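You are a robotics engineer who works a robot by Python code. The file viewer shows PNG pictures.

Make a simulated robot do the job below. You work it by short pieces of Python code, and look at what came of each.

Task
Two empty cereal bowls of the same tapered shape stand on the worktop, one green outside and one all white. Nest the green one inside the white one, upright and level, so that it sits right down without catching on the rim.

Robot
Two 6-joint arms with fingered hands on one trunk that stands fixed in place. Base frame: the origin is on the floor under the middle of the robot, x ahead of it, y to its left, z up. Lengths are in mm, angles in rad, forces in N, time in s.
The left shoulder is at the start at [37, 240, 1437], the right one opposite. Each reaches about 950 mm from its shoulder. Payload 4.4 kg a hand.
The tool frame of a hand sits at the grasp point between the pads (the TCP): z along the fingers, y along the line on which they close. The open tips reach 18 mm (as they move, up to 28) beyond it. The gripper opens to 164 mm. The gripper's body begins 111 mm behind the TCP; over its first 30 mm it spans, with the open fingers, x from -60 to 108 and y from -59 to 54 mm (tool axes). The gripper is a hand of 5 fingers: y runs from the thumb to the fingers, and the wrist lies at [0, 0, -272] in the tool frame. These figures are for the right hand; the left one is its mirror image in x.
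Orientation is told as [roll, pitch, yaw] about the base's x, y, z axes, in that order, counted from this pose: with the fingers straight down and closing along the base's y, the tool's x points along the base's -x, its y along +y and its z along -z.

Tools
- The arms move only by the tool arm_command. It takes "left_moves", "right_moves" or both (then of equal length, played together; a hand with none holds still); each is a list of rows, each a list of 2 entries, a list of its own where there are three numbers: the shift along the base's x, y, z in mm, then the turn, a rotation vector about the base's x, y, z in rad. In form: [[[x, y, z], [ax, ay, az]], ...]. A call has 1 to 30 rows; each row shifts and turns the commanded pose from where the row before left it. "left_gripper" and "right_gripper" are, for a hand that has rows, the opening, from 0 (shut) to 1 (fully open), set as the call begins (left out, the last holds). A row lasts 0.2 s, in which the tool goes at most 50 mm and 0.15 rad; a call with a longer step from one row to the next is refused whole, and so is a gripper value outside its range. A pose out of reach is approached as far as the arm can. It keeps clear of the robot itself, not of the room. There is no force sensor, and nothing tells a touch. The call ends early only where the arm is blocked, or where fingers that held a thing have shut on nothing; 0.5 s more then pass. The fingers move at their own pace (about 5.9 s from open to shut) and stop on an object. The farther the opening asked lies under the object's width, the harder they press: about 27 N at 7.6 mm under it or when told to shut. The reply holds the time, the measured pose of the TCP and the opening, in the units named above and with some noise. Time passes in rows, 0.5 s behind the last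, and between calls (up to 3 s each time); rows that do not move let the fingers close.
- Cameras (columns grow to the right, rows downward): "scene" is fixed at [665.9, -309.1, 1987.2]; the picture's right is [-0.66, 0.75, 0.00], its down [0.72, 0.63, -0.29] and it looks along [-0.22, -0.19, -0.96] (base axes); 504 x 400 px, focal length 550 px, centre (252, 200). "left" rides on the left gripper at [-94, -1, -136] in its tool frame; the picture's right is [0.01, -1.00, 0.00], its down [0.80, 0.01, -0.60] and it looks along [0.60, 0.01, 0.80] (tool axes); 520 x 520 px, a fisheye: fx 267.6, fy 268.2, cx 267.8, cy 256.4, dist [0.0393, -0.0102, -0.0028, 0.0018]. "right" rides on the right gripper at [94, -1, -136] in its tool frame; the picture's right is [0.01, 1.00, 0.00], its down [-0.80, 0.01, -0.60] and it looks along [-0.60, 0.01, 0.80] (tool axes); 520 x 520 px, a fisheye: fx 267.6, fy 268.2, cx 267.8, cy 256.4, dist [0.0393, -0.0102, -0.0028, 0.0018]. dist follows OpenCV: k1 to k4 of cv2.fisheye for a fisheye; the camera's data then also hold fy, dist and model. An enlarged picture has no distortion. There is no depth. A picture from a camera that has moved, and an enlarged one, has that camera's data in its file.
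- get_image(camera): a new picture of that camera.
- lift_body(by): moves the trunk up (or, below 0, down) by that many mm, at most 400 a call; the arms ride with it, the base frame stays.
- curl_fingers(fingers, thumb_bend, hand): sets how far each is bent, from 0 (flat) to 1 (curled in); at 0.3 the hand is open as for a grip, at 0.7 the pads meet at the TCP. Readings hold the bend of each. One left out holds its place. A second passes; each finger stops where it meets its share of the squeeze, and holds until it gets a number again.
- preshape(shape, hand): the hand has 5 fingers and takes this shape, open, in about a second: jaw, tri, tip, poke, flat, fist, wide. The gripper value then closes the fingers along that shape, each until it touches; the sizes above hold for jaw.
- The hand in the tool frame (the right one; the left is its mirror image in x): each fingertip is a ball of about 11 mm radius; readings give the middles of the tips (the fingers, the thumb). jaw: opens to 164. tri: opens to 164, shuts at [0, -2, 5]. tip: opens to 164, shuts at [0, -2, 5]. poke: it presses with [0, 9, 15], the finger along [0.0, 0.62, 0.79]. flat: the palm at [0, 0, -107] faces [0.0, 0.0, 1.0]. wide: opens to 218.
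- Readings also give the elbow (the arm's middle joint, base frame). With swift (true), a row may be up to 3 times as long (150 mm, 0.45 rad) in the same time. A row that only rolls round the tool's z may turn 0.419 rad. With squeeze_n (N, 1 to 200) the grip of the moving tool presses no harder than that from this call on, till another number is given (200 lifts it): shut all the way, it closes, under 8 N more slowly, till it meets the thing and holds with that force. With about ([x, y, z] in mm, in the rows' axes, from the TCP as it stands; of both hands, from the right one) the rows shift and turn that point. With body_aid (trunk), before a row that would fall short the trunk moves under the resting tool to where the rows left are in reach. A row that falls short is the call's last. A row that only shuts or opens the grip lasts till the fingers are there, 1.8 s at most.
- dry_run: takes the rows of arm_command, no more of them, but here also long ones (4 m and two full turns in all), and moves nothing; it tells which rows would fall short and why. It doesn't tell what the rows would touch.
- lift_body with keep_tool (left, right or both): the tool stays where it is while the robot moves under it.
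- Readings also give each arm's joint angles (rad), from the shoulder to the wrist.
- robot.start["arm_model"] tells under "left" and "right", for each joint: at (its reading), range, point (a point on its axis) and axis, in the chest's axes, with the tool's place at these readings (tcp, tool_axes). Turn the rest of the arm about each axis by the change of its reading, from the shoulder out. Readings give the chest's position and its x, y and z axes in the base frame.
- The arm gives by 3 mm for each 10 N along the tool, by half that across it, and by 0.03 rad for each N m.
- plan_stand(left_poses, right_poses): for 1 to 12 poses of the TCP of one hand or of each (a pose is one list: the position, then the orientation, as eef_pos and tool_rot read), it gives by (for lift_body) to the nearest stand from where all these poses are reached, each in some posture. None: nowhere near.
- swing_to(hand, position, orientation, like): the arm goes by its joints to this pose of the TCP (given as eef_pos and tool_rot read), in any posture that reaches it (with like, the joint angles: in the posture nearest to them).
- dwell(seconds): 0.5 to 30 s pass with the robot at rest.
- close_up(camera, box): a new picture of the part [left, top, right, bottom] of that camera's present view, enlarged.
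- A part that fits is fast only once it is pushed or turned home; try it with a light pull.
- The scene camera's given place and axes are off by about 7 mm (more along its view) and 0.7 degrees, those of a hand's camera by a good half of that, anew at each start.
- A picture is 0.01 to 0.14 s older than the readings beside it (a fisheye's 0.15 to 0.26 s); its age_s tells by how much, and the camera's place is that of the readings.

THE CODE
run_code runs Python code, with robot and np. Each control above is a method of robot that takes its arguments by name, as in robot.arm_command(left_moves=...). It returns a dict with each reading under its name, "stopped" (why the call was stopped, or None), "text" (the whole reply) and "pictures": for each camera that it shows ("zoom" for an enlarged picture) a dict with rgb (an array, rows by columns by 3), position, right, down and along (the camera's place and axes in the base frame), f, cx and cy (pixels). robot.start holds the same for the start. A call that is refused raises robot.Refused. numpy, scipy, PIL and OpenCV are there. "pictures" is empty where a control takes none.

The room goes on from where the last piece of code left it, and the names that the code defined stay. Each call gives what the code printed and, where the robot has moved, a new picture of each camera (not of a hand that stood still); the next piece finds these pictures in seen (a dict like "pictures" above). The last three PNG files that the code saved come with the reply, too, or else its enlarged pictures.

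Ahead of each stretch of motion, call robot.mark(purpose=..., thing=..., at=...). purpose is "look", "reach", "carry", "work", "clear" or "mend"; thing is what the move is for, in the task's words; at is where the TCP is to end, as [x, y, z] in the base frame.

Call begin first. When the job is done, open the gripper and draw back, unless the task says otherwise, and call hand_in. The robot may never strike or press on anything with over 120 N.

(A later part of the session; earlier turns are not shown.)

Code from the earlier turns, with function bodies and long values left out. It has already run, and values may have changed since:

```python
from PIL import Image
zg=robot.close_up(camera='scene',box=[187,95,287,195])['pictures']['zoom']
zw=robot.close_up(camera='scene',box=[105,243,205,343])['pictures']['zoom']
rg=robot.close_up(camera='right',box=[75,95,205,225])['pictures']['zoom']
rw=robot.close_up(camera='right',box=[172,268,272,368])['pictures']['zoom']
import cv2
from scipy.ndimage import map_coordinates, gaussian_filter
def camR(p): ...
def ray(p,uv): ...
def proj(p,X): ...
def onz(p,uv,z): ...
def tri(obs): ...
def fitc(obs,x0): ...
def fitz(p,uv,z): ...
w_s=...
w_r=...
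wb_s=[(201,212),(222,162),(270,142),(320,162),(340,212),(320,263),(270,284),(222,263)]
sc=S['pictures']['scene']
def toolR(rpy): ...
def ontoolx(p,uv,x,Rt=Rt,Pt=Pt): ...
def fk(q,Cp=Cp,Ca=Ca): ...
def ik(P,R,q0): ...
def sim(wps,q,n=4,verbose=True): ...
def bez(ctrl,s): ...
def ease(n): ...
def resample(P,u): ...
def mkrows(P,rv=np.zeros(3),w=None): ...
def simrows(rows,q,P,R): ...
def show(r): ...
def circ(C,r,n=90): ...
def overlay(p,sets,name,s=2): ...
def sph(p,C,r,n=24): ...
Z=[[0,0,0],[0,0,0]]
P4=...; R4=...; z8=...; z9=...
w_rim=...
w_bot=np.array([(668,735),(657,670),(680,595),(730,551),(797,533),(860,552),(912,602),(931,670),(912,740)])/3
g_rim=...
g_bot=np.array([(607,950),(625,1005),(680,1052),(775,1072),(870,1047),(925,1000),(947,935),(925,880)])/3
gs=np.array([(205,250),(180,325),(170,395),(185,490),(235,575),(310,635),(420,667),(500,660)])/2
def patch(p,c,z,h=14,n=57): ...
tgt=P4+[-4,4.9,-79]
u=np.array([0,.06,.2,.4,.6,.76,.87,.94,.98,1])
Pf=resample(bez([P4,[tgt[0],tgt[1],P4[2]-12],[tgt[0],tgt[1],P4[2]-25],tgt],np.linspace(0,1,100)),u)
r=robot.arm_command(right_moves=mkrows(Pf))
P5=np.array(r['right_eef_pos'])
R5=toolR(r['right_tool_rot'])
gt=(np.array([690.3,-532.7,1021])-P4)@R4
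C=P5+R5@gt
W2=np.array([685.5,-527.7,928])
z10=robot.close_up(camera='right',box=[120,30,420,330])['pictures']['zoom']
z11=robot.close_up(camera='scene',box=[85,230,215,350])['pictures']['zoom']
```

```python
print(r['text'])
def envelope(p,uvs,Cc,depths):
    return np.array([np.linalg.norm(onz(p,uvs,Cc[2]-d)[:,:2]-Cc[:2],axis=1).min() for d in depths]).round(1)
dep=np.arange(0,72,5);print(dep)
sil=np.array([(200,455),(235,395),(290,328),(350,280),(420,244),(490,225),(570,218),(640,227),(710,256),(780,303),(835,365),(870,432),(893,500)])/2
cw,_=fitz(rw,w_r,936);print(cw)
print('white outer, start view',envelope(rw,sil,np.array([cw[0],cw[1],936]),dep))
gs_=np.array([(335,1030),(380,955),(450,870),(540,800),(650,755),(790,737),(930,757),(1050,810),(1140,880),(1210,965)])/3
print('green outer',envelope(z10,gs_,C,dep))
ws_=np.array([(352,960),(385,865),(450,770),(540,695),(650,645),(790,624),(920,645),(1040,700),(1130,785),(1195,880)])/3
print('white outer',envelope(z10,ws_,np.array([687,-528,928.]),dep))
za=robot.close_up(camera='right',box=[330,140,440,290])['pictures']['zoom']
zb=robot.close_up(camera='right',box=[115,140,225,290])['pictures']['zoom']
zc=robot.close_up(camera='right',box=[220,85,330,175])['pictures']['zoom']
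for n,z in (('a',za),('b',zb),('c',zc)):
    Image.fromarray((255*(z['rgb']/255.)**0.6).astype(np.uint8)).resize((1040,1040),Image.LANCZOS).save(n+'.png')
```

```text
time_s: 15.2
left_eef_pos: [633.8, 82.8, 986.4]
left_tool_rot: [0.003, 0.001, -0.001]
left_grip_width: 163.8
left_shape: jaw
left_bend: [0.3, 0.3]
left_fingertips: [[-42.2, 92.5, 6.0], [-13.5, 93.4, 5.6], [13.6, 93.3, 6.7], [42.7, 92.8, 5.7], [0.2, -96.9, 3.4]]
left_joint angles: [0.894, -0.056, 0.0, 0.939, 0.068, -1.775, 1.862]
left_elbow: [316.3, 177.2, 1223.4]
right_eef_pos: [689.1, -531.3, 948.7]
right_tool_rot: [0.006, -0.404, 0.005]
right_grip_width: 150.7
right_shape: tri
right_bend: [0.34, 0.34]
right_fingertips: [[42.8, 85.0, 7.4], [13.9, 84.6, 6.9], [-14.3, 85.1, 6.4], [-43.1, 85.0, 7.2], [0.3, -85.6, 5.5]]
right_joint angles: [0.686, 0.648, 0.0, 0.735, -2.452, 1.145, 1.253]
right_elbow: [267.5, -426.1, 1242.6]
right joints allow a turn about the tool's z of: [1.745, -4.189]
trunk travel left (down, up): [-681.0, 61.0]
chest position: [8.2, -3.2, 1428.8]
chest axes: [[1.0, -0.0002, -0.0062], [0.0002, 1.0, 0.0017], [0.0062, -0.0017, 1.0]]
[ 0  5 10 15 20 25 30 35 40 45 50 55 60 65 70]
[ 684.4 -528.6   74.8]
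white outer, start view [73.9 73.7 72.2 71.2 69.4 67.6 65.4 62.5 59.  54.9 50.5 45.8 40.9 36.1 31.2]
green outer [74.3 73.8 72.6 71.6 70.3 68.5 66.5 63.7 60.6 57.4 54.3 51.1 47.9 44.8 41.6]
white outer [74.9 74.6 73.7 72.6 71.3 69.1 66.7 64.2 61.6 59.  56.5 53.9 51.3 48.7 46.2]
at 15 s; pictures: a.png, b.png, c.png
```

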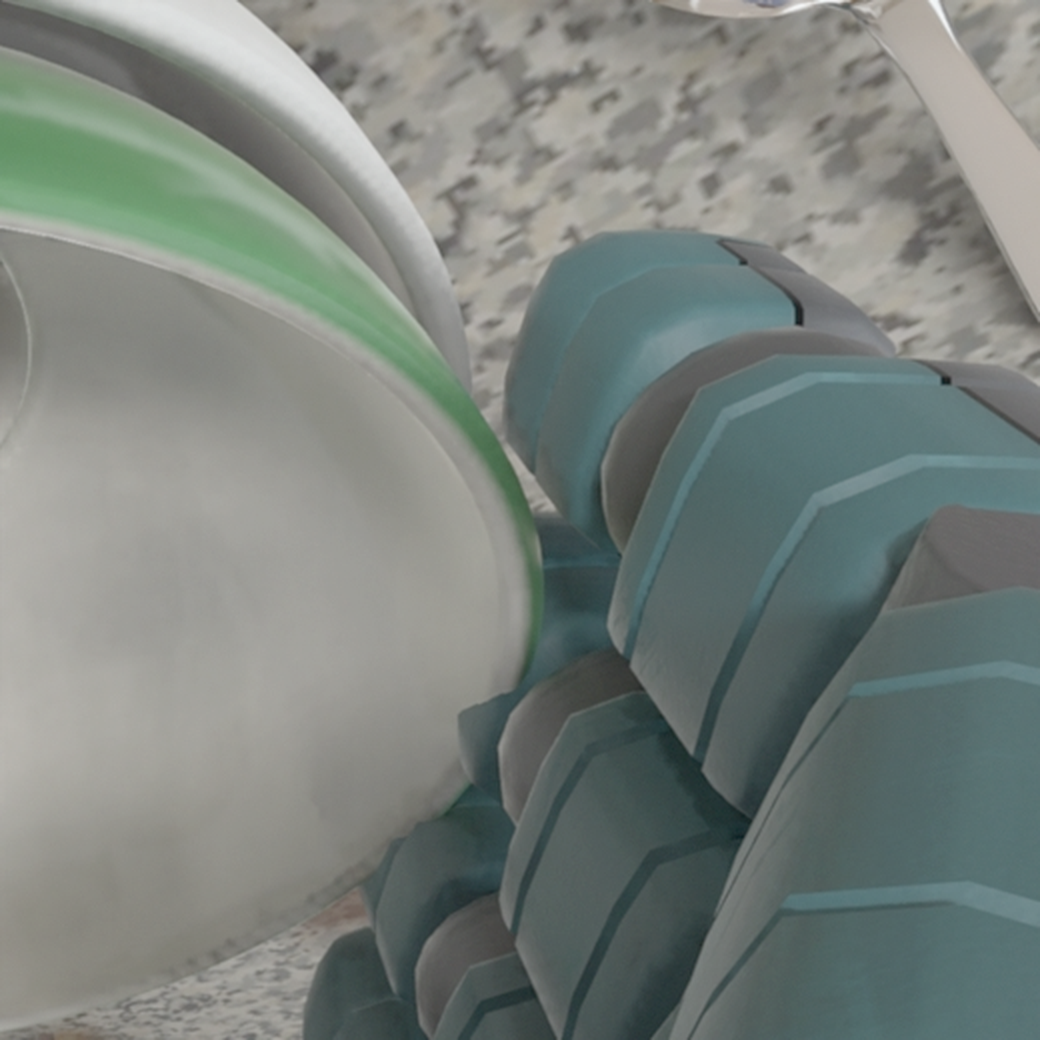

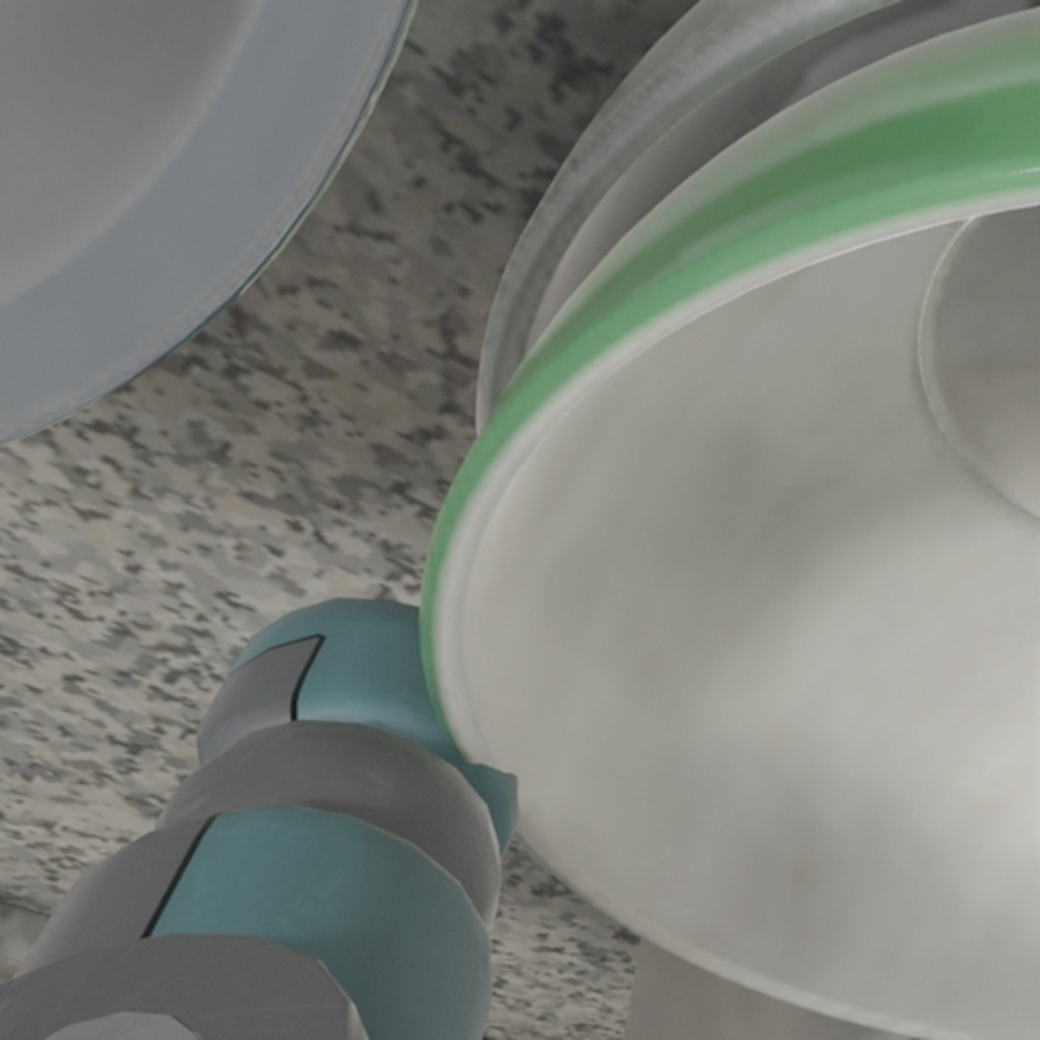

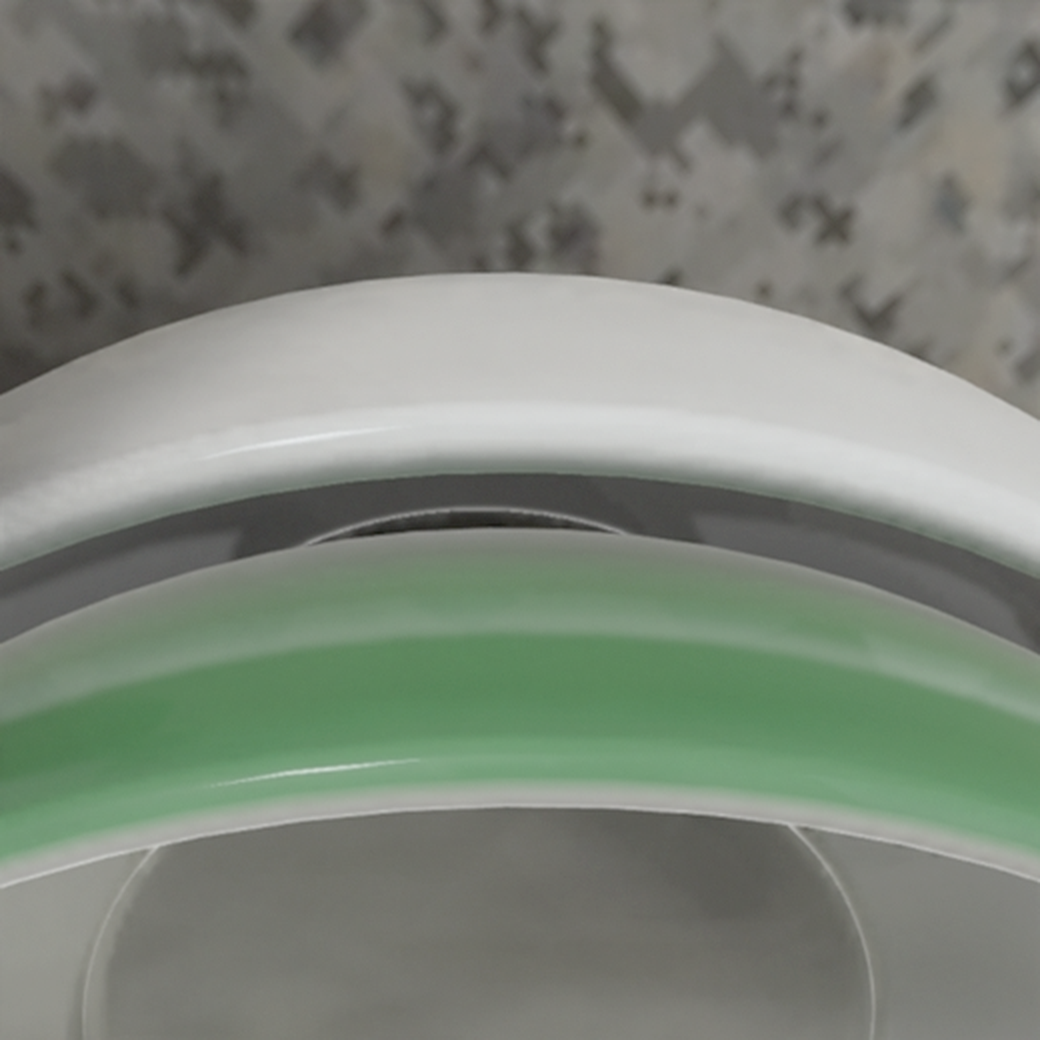

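```python
robot.mark(purpose='clear',thing='green bowl',at=[689,-531,948])
r=robot.arm_command(right_moves=[[[0.5,-0.3,9.5],[0,0,0]]]);show(r)
r=robot.arm_command(right_moves=[Z,Z],right_gripper=1.0);show(r)
P6=np.array(r['right_eef_pos']);R6=toolR(r['right_tool_rot'])
z12=robot.close_up(camera='right',box=[120,30,420,330])['pictures']['zoom']
overlay(z12,[(circ(C,74.7),(255,0,0)),(circ(C-[0,0,57.8],34.4,30),(0,0,255)),(circ(W2,74.7),(255,0,255))],'o1.png',s=3)
```

```text
stopped None
time_s 15.9
right_eef_pos [689.2, -530.3, 949.7]
right_tool_rot [0.007, -0.397, 0.007]
right_grip_width 150.6
right_shape tri
right_bend [0.34, 0.34]
right_fingertips [[42.9, 83.6, 7.5], [13.9, 84.6, 6.9], [-13.3, 83.8, 7.4], [-43.1, 85.0, 7.2], [0.3, -85.6, 5.5]]
right_joint angles [0.674, 0.649, 0.0, 0.768, -2.459, 1.164, 1.272]
chest position [10.2, -4.9, 1427.4]
stopped None
time_s 17.3
right_eef_pos [688.5, -530.8, 947.4]
right_tool_rot [0.001, -0.396, 0.004]
right_grip_width 163.6
right_shape tri
right_bend [0.3, 0.3]
right_fingertips [[43.9, 93.1, 6.9], [13.9, 92.7, 7.1], [-13.7, 92.8, 7.6], [-43.2, 92.8, 7.2], [0.1, -97.1, 1.9]]
right_joint angles [0.672, 0.646, 0.0, 0.766, -2.468, 1.159, 1.274]
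chest position [10.4, -4.7, 1427.5]
at 17 s; pictures: scene, right, o1.png
```

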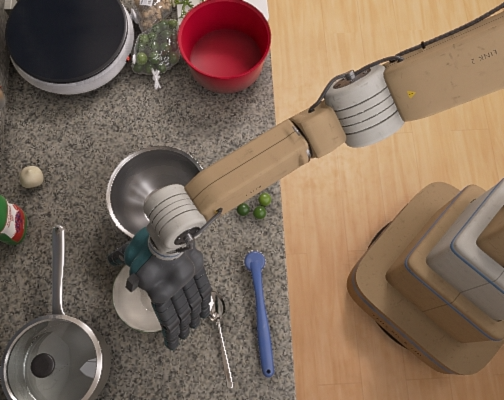

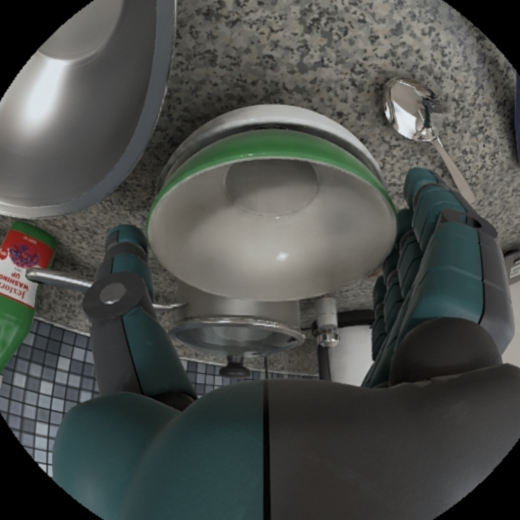

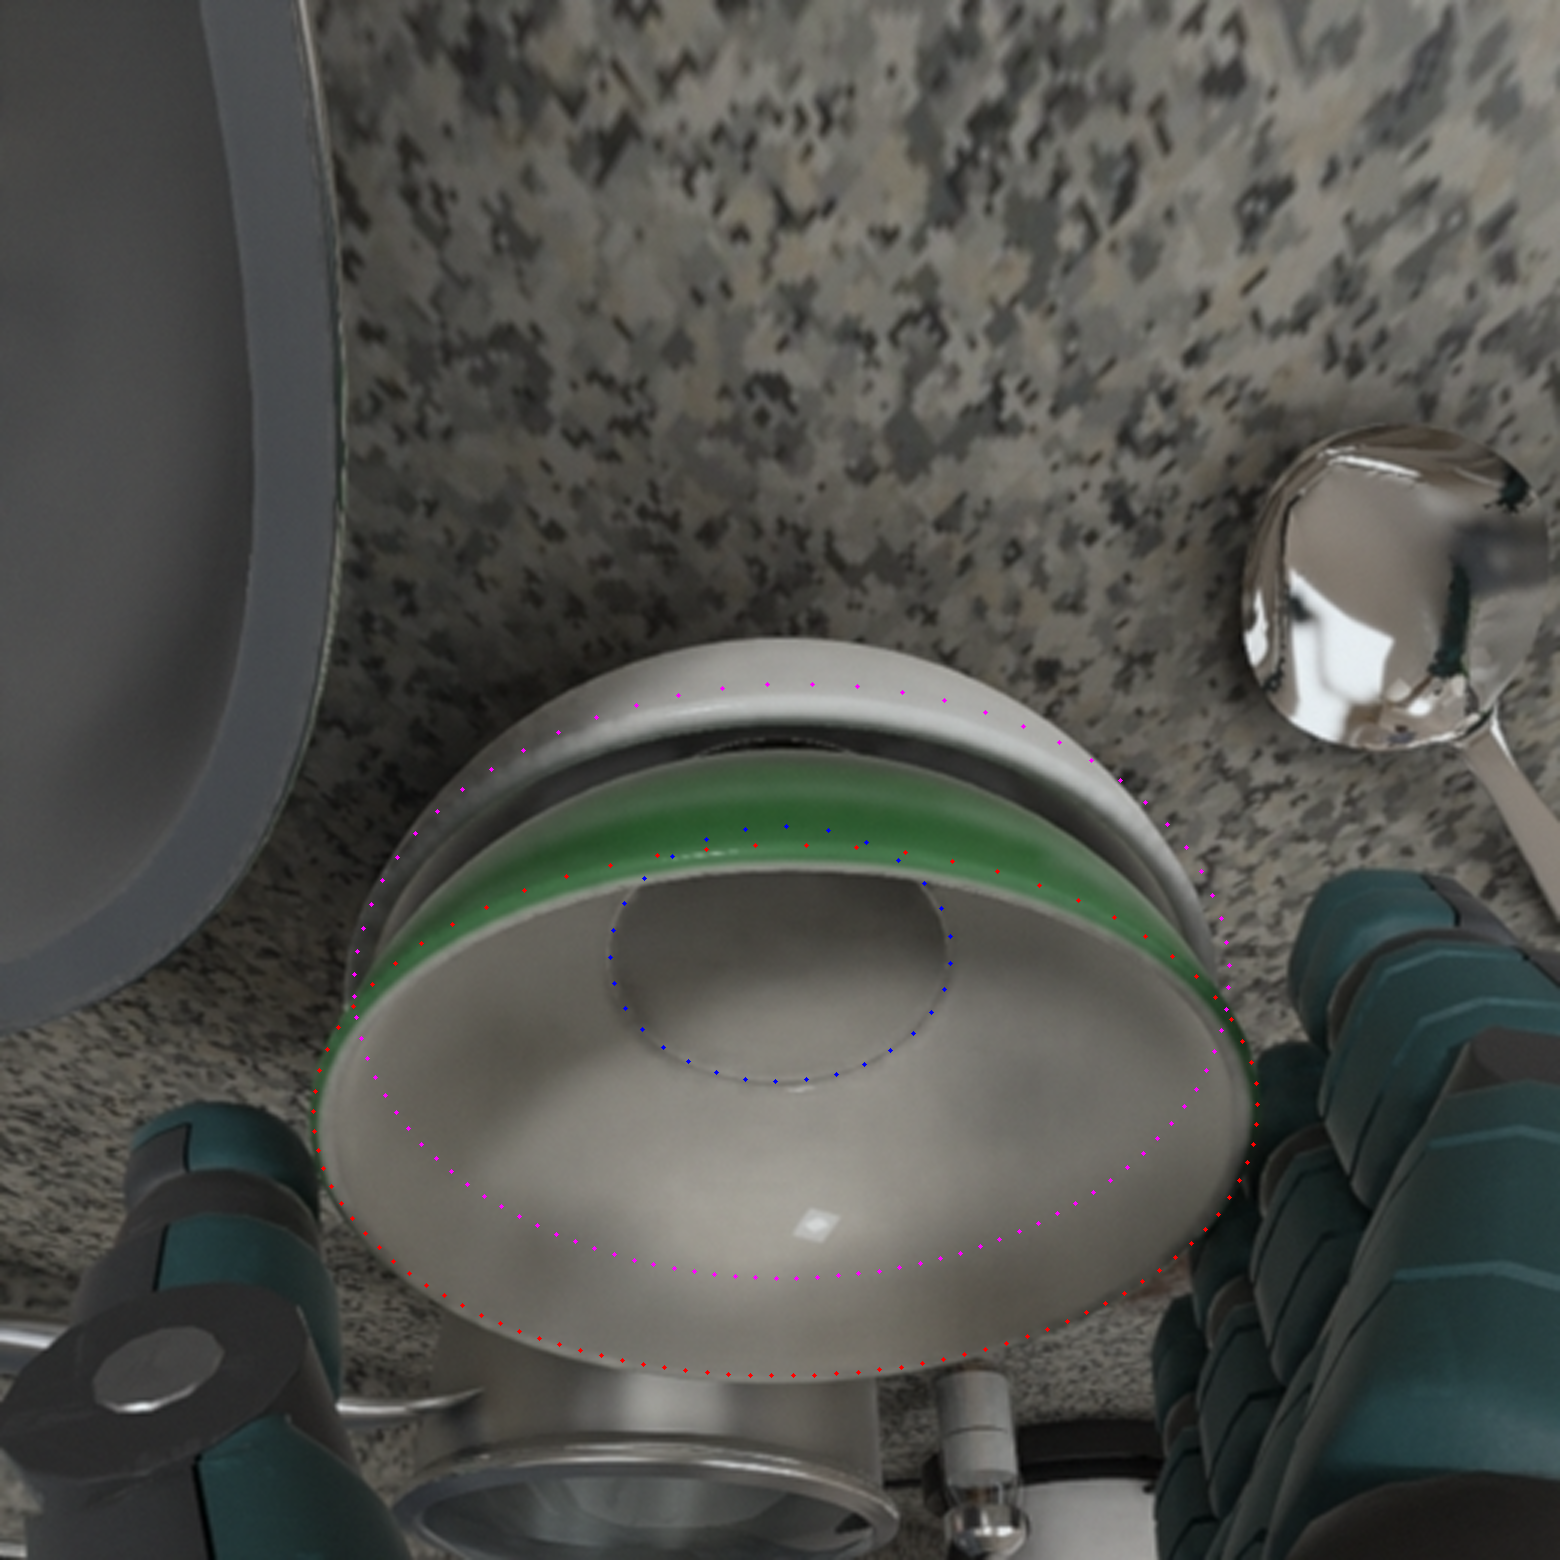

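```python
end=np.array([570,-480,1085.])
Ph=resample(bez([P6,P6+[0,0,70],P6+[0,0,125],end],np.linspace(0,1,200)),ease(9))
print(Ph.round(0))
d=robot.dry_run(right_moves=mkrows(Ph));print(d['text'])
if d['text'].startswith('every'):
    robot.mark(purpose='clear',thing='green bowl',at=end.tolist())
    r=robot.arm_command(right_moves=mkrows(Ph));show(r)
    zs=robot.close_up(camera='scene',box=[105,243,205,343])['pictures']['zoom']
    uv=proj(seen['right'],np.array([688,-529,930]))[0]
    zr=robot.close_up(camera='right',box=[int(uv[0]-85),int(uv[1]-85),int(uv[0]+85),int(uv[1]+85)])['pictures']['zoom']
    Image.fromarray(zs['rgb']).resize((1008,800),Image.LANCZOS).save('a.png');Image.fromarray(zr['rgb']).resize((1040,1040),Image.LANCZOS).save('b.png')
    Image.fromarray(((seen['scene']['rgb'].astype(int)+sc['rgb'])//2).astype(np.uint8)).resize((1008,800),Image.LANCZOS).save('d.png')
```

```text
[[ 688. -531.  947.]
 [ 688. -531.  954.]
 [ 688. -531.  973.]
 [ 686. -530. 1002.]
 [ 675. -525. 1036.]
 [ 650. -514. 1062.]
 [ 620. -501. 1075.]
 [ 593. -490. 1082.]
 [ 576. -483. 1084.]
 [ 570. -480. 1085.]]
every row is in reach
right fingertips at the last pose, as now bent (base frame): [[532.0, -387.0, 1062.0], [559.0, -387.0, 1074.0], [585.0, -387.0, 1085.0], [611.0, -387.0, 1096.0], [570.0, -577.0, 1083.0]]
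stopped None
time_s 19.5
right_eef_pos [571.6, -479.3, 1086.3]
right_tool_rot [-0.001, -0.397, 0.004]
right_grip_width 163.0
right_shape tri
right_bend [0.3, 0.31]
right_fingertips [[43.9, 93.1, 6.9], [13.9, 92.7, 7.1], [-13.7, 92.8, 7.6], [-43.2, 92.8, 7.2], [0.1, -96.0, 3.2]]
right_joint angles [0.321, 0.915, 0.0, 1.696, -2.258, 1.555, 1.758]
chest position [9.4, -4.0, 1428.3]
at 19 s; pictures: scene, right, a.png, b.png, d.png
```

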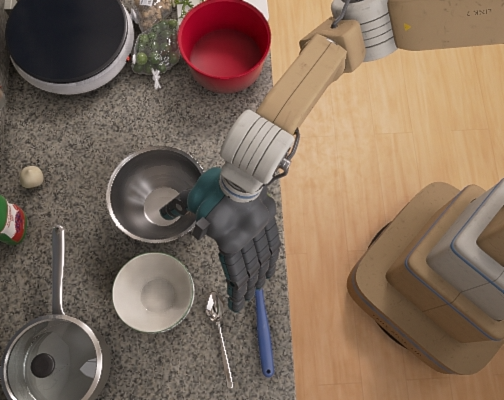

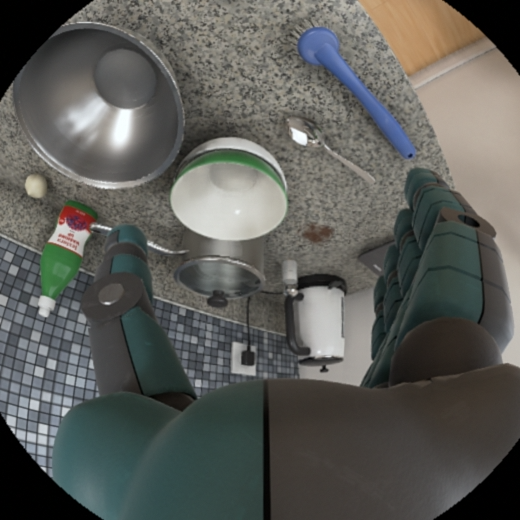

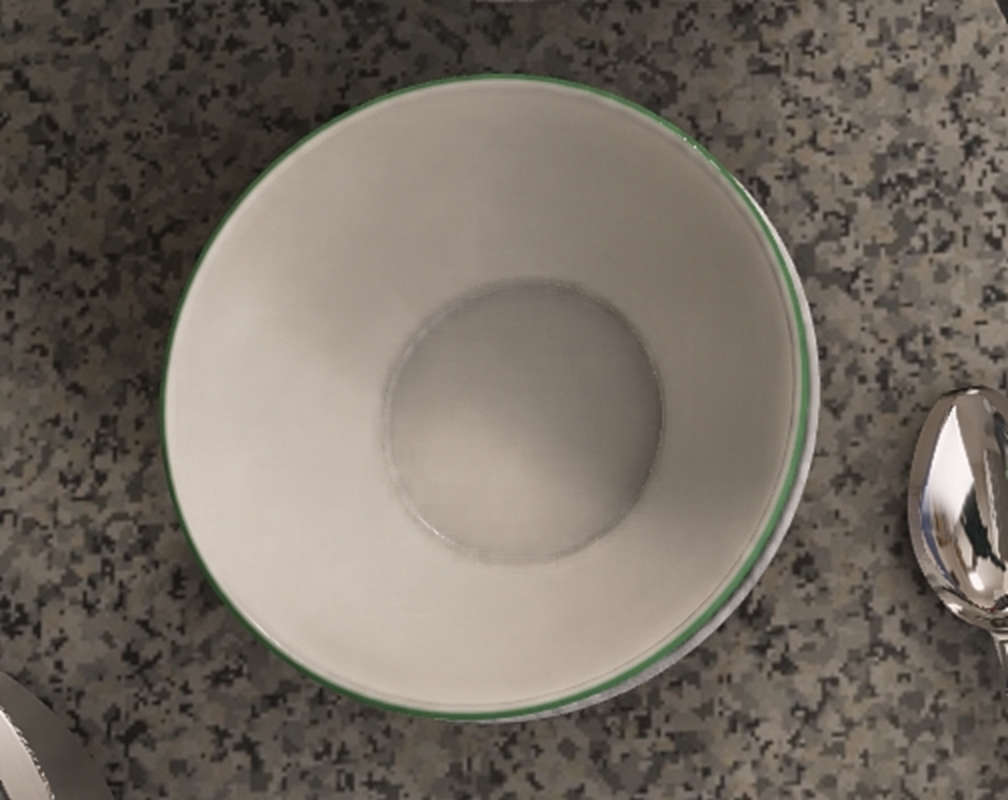

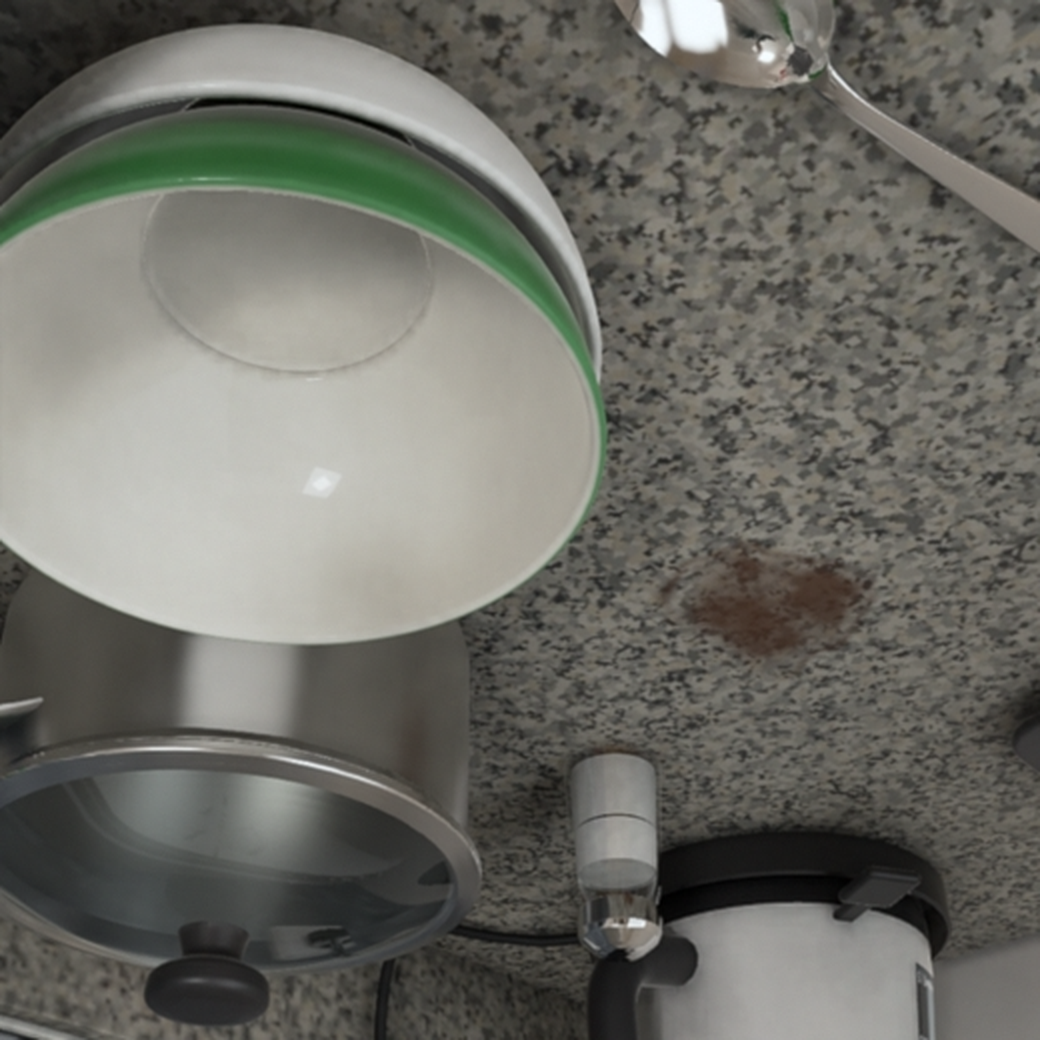

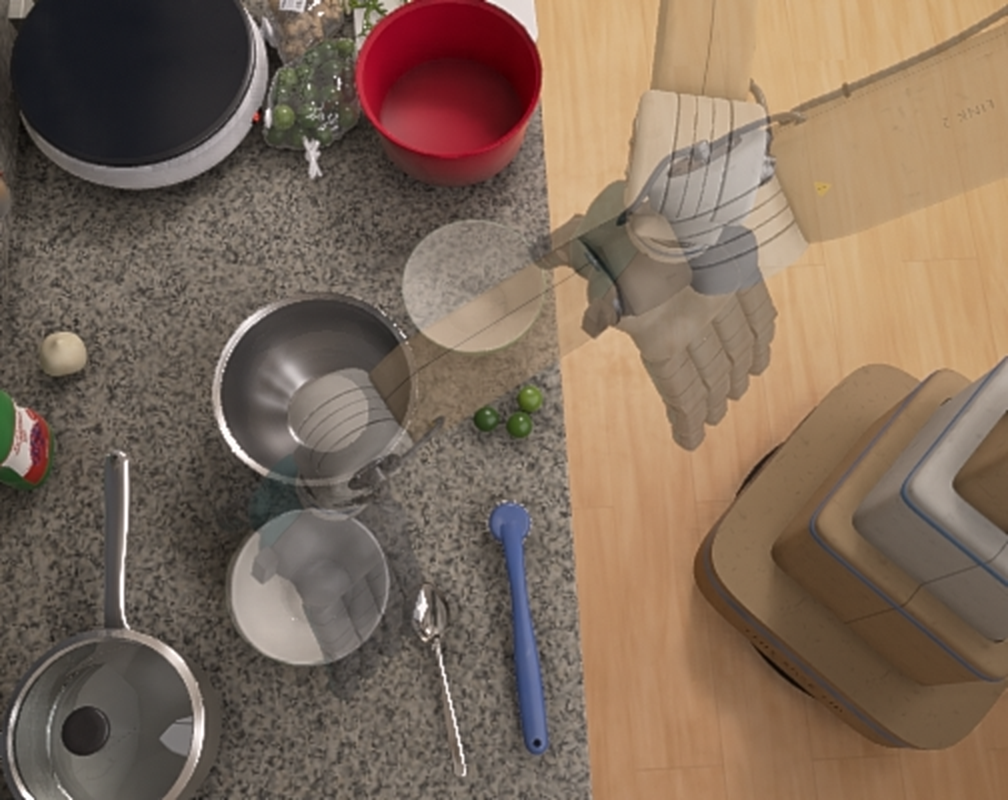

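```python
gr=np.array([(161,410),(185,285),(255,180),(370,97),(495,73),(620,97),(735,177),(795,285),(810,390),(785,510),(710,620),(600,695),(470,720),(330,688),(225,600),(178,510)])/2
gb=np.array([(386,420),(425,322),(525,278),(622,320),(665,418),(625,520),(525,563),(425,520)])/2
gr2=np.array([(0,243),(100,197),(220,183),(360,203),(480,258),(565,335),(606,435),(580,530),(490,604),(320,643),(150,620),(30,567)])/2
gb2=np.array([(143,255),(165,315),(225,356),(305,372),(385,350),(433,275),(160,198)])/2
x,e=fitc([(zs,gr),(zr,gr2)],[690,-533,952,75]);print('rim',x,e)
print('bottom',fitc([(zs,gb),(zr,gb2)],[690,-533,895,35]))
a1,a2=fitz(zs,gr,954)[0],fitz(zs,gb,954-57.8)[0];b1,b2=fitz(zw,w_s,930)[0],fitz(zw,wb_s,930-57.8)[0]
print('green',a1,a2,'white at start',b1,b2)
print('tilt deg',np.degrees(np.linalg.norm((a1-a2-b1+b2)[:2])/57.8),'offset',np.linalg.norm((a1-b1)[:2]))
Image.fromarray(((seen['scene']['rgb'].astype(int)+sc['rgb'])//2).astype(np.uint8)).resize((1008,800),Image.LANCZOS).save('d.png')
zr2=robot.close_up(camera='right',box=[160,120,300,260])['pictures']['zoom'];Image.fromarray(zr2['rgb']).resize((1040,1040),Image.LANCZOS).save('b.png')
```

```text
rim [ 690.679 -532.217  952.652   75.938] 2.0158056492408347
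bottom (array([ 691.006, -531.832,  893.632,   34.409]), np.float64(2.3917479457445467))
green [ 690.7 -534.2   75.5] [ 691.  -534.4   34.5] white at start [ 689.7 -535.1   75.3] [ 689.7 -535.5   35.2]
tilt deg 0.3574098112492911 offset 1.3453624047073558
at 19 s; pictures: d.png, b.png
```

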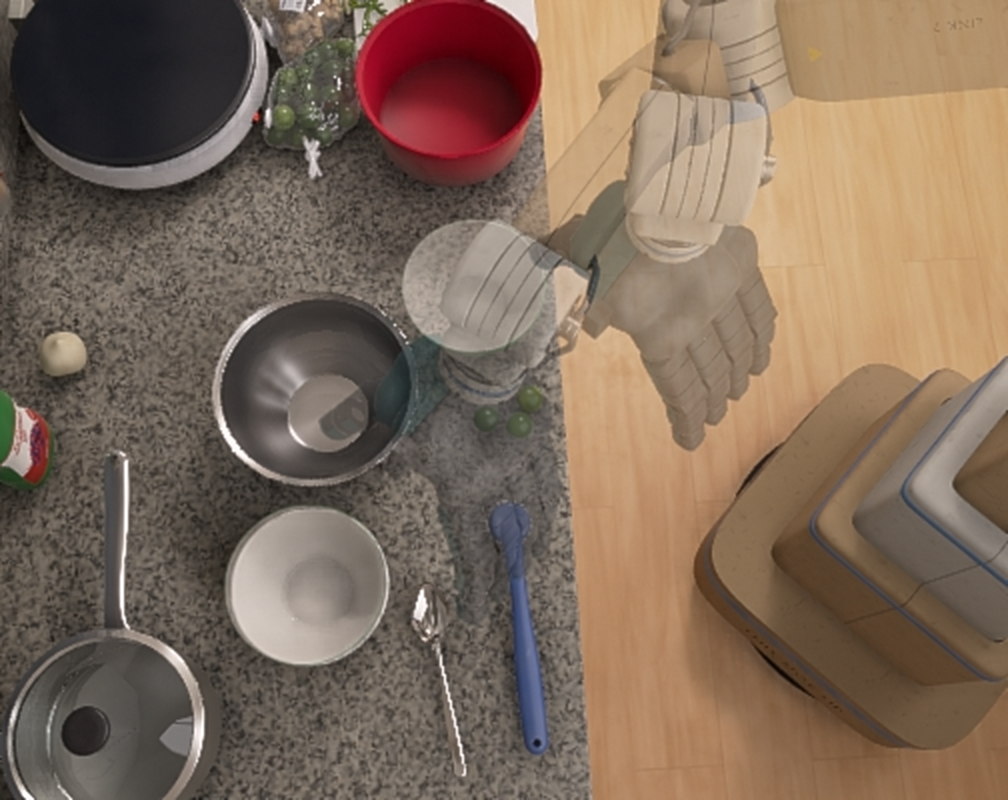

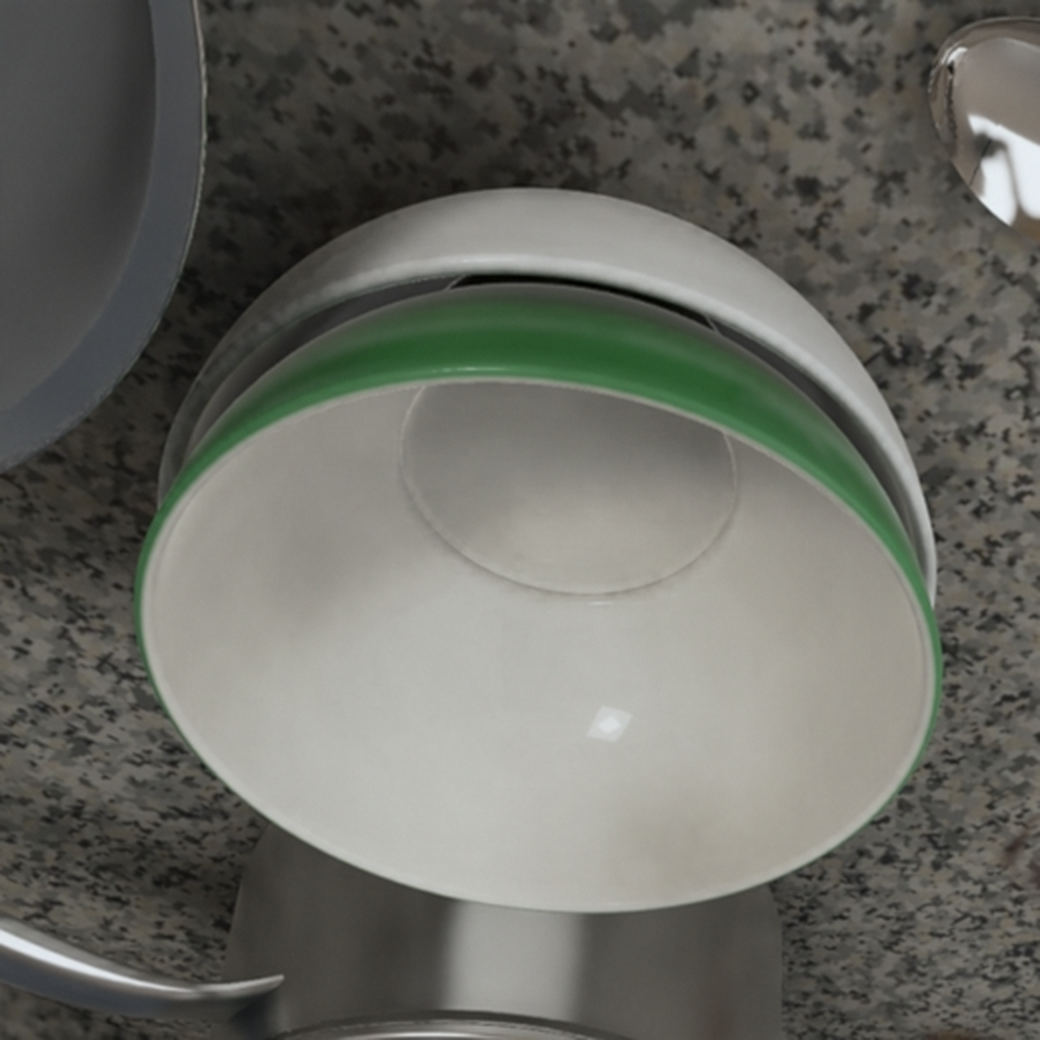

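Request:
hand_in()

```text
Handed in.
```

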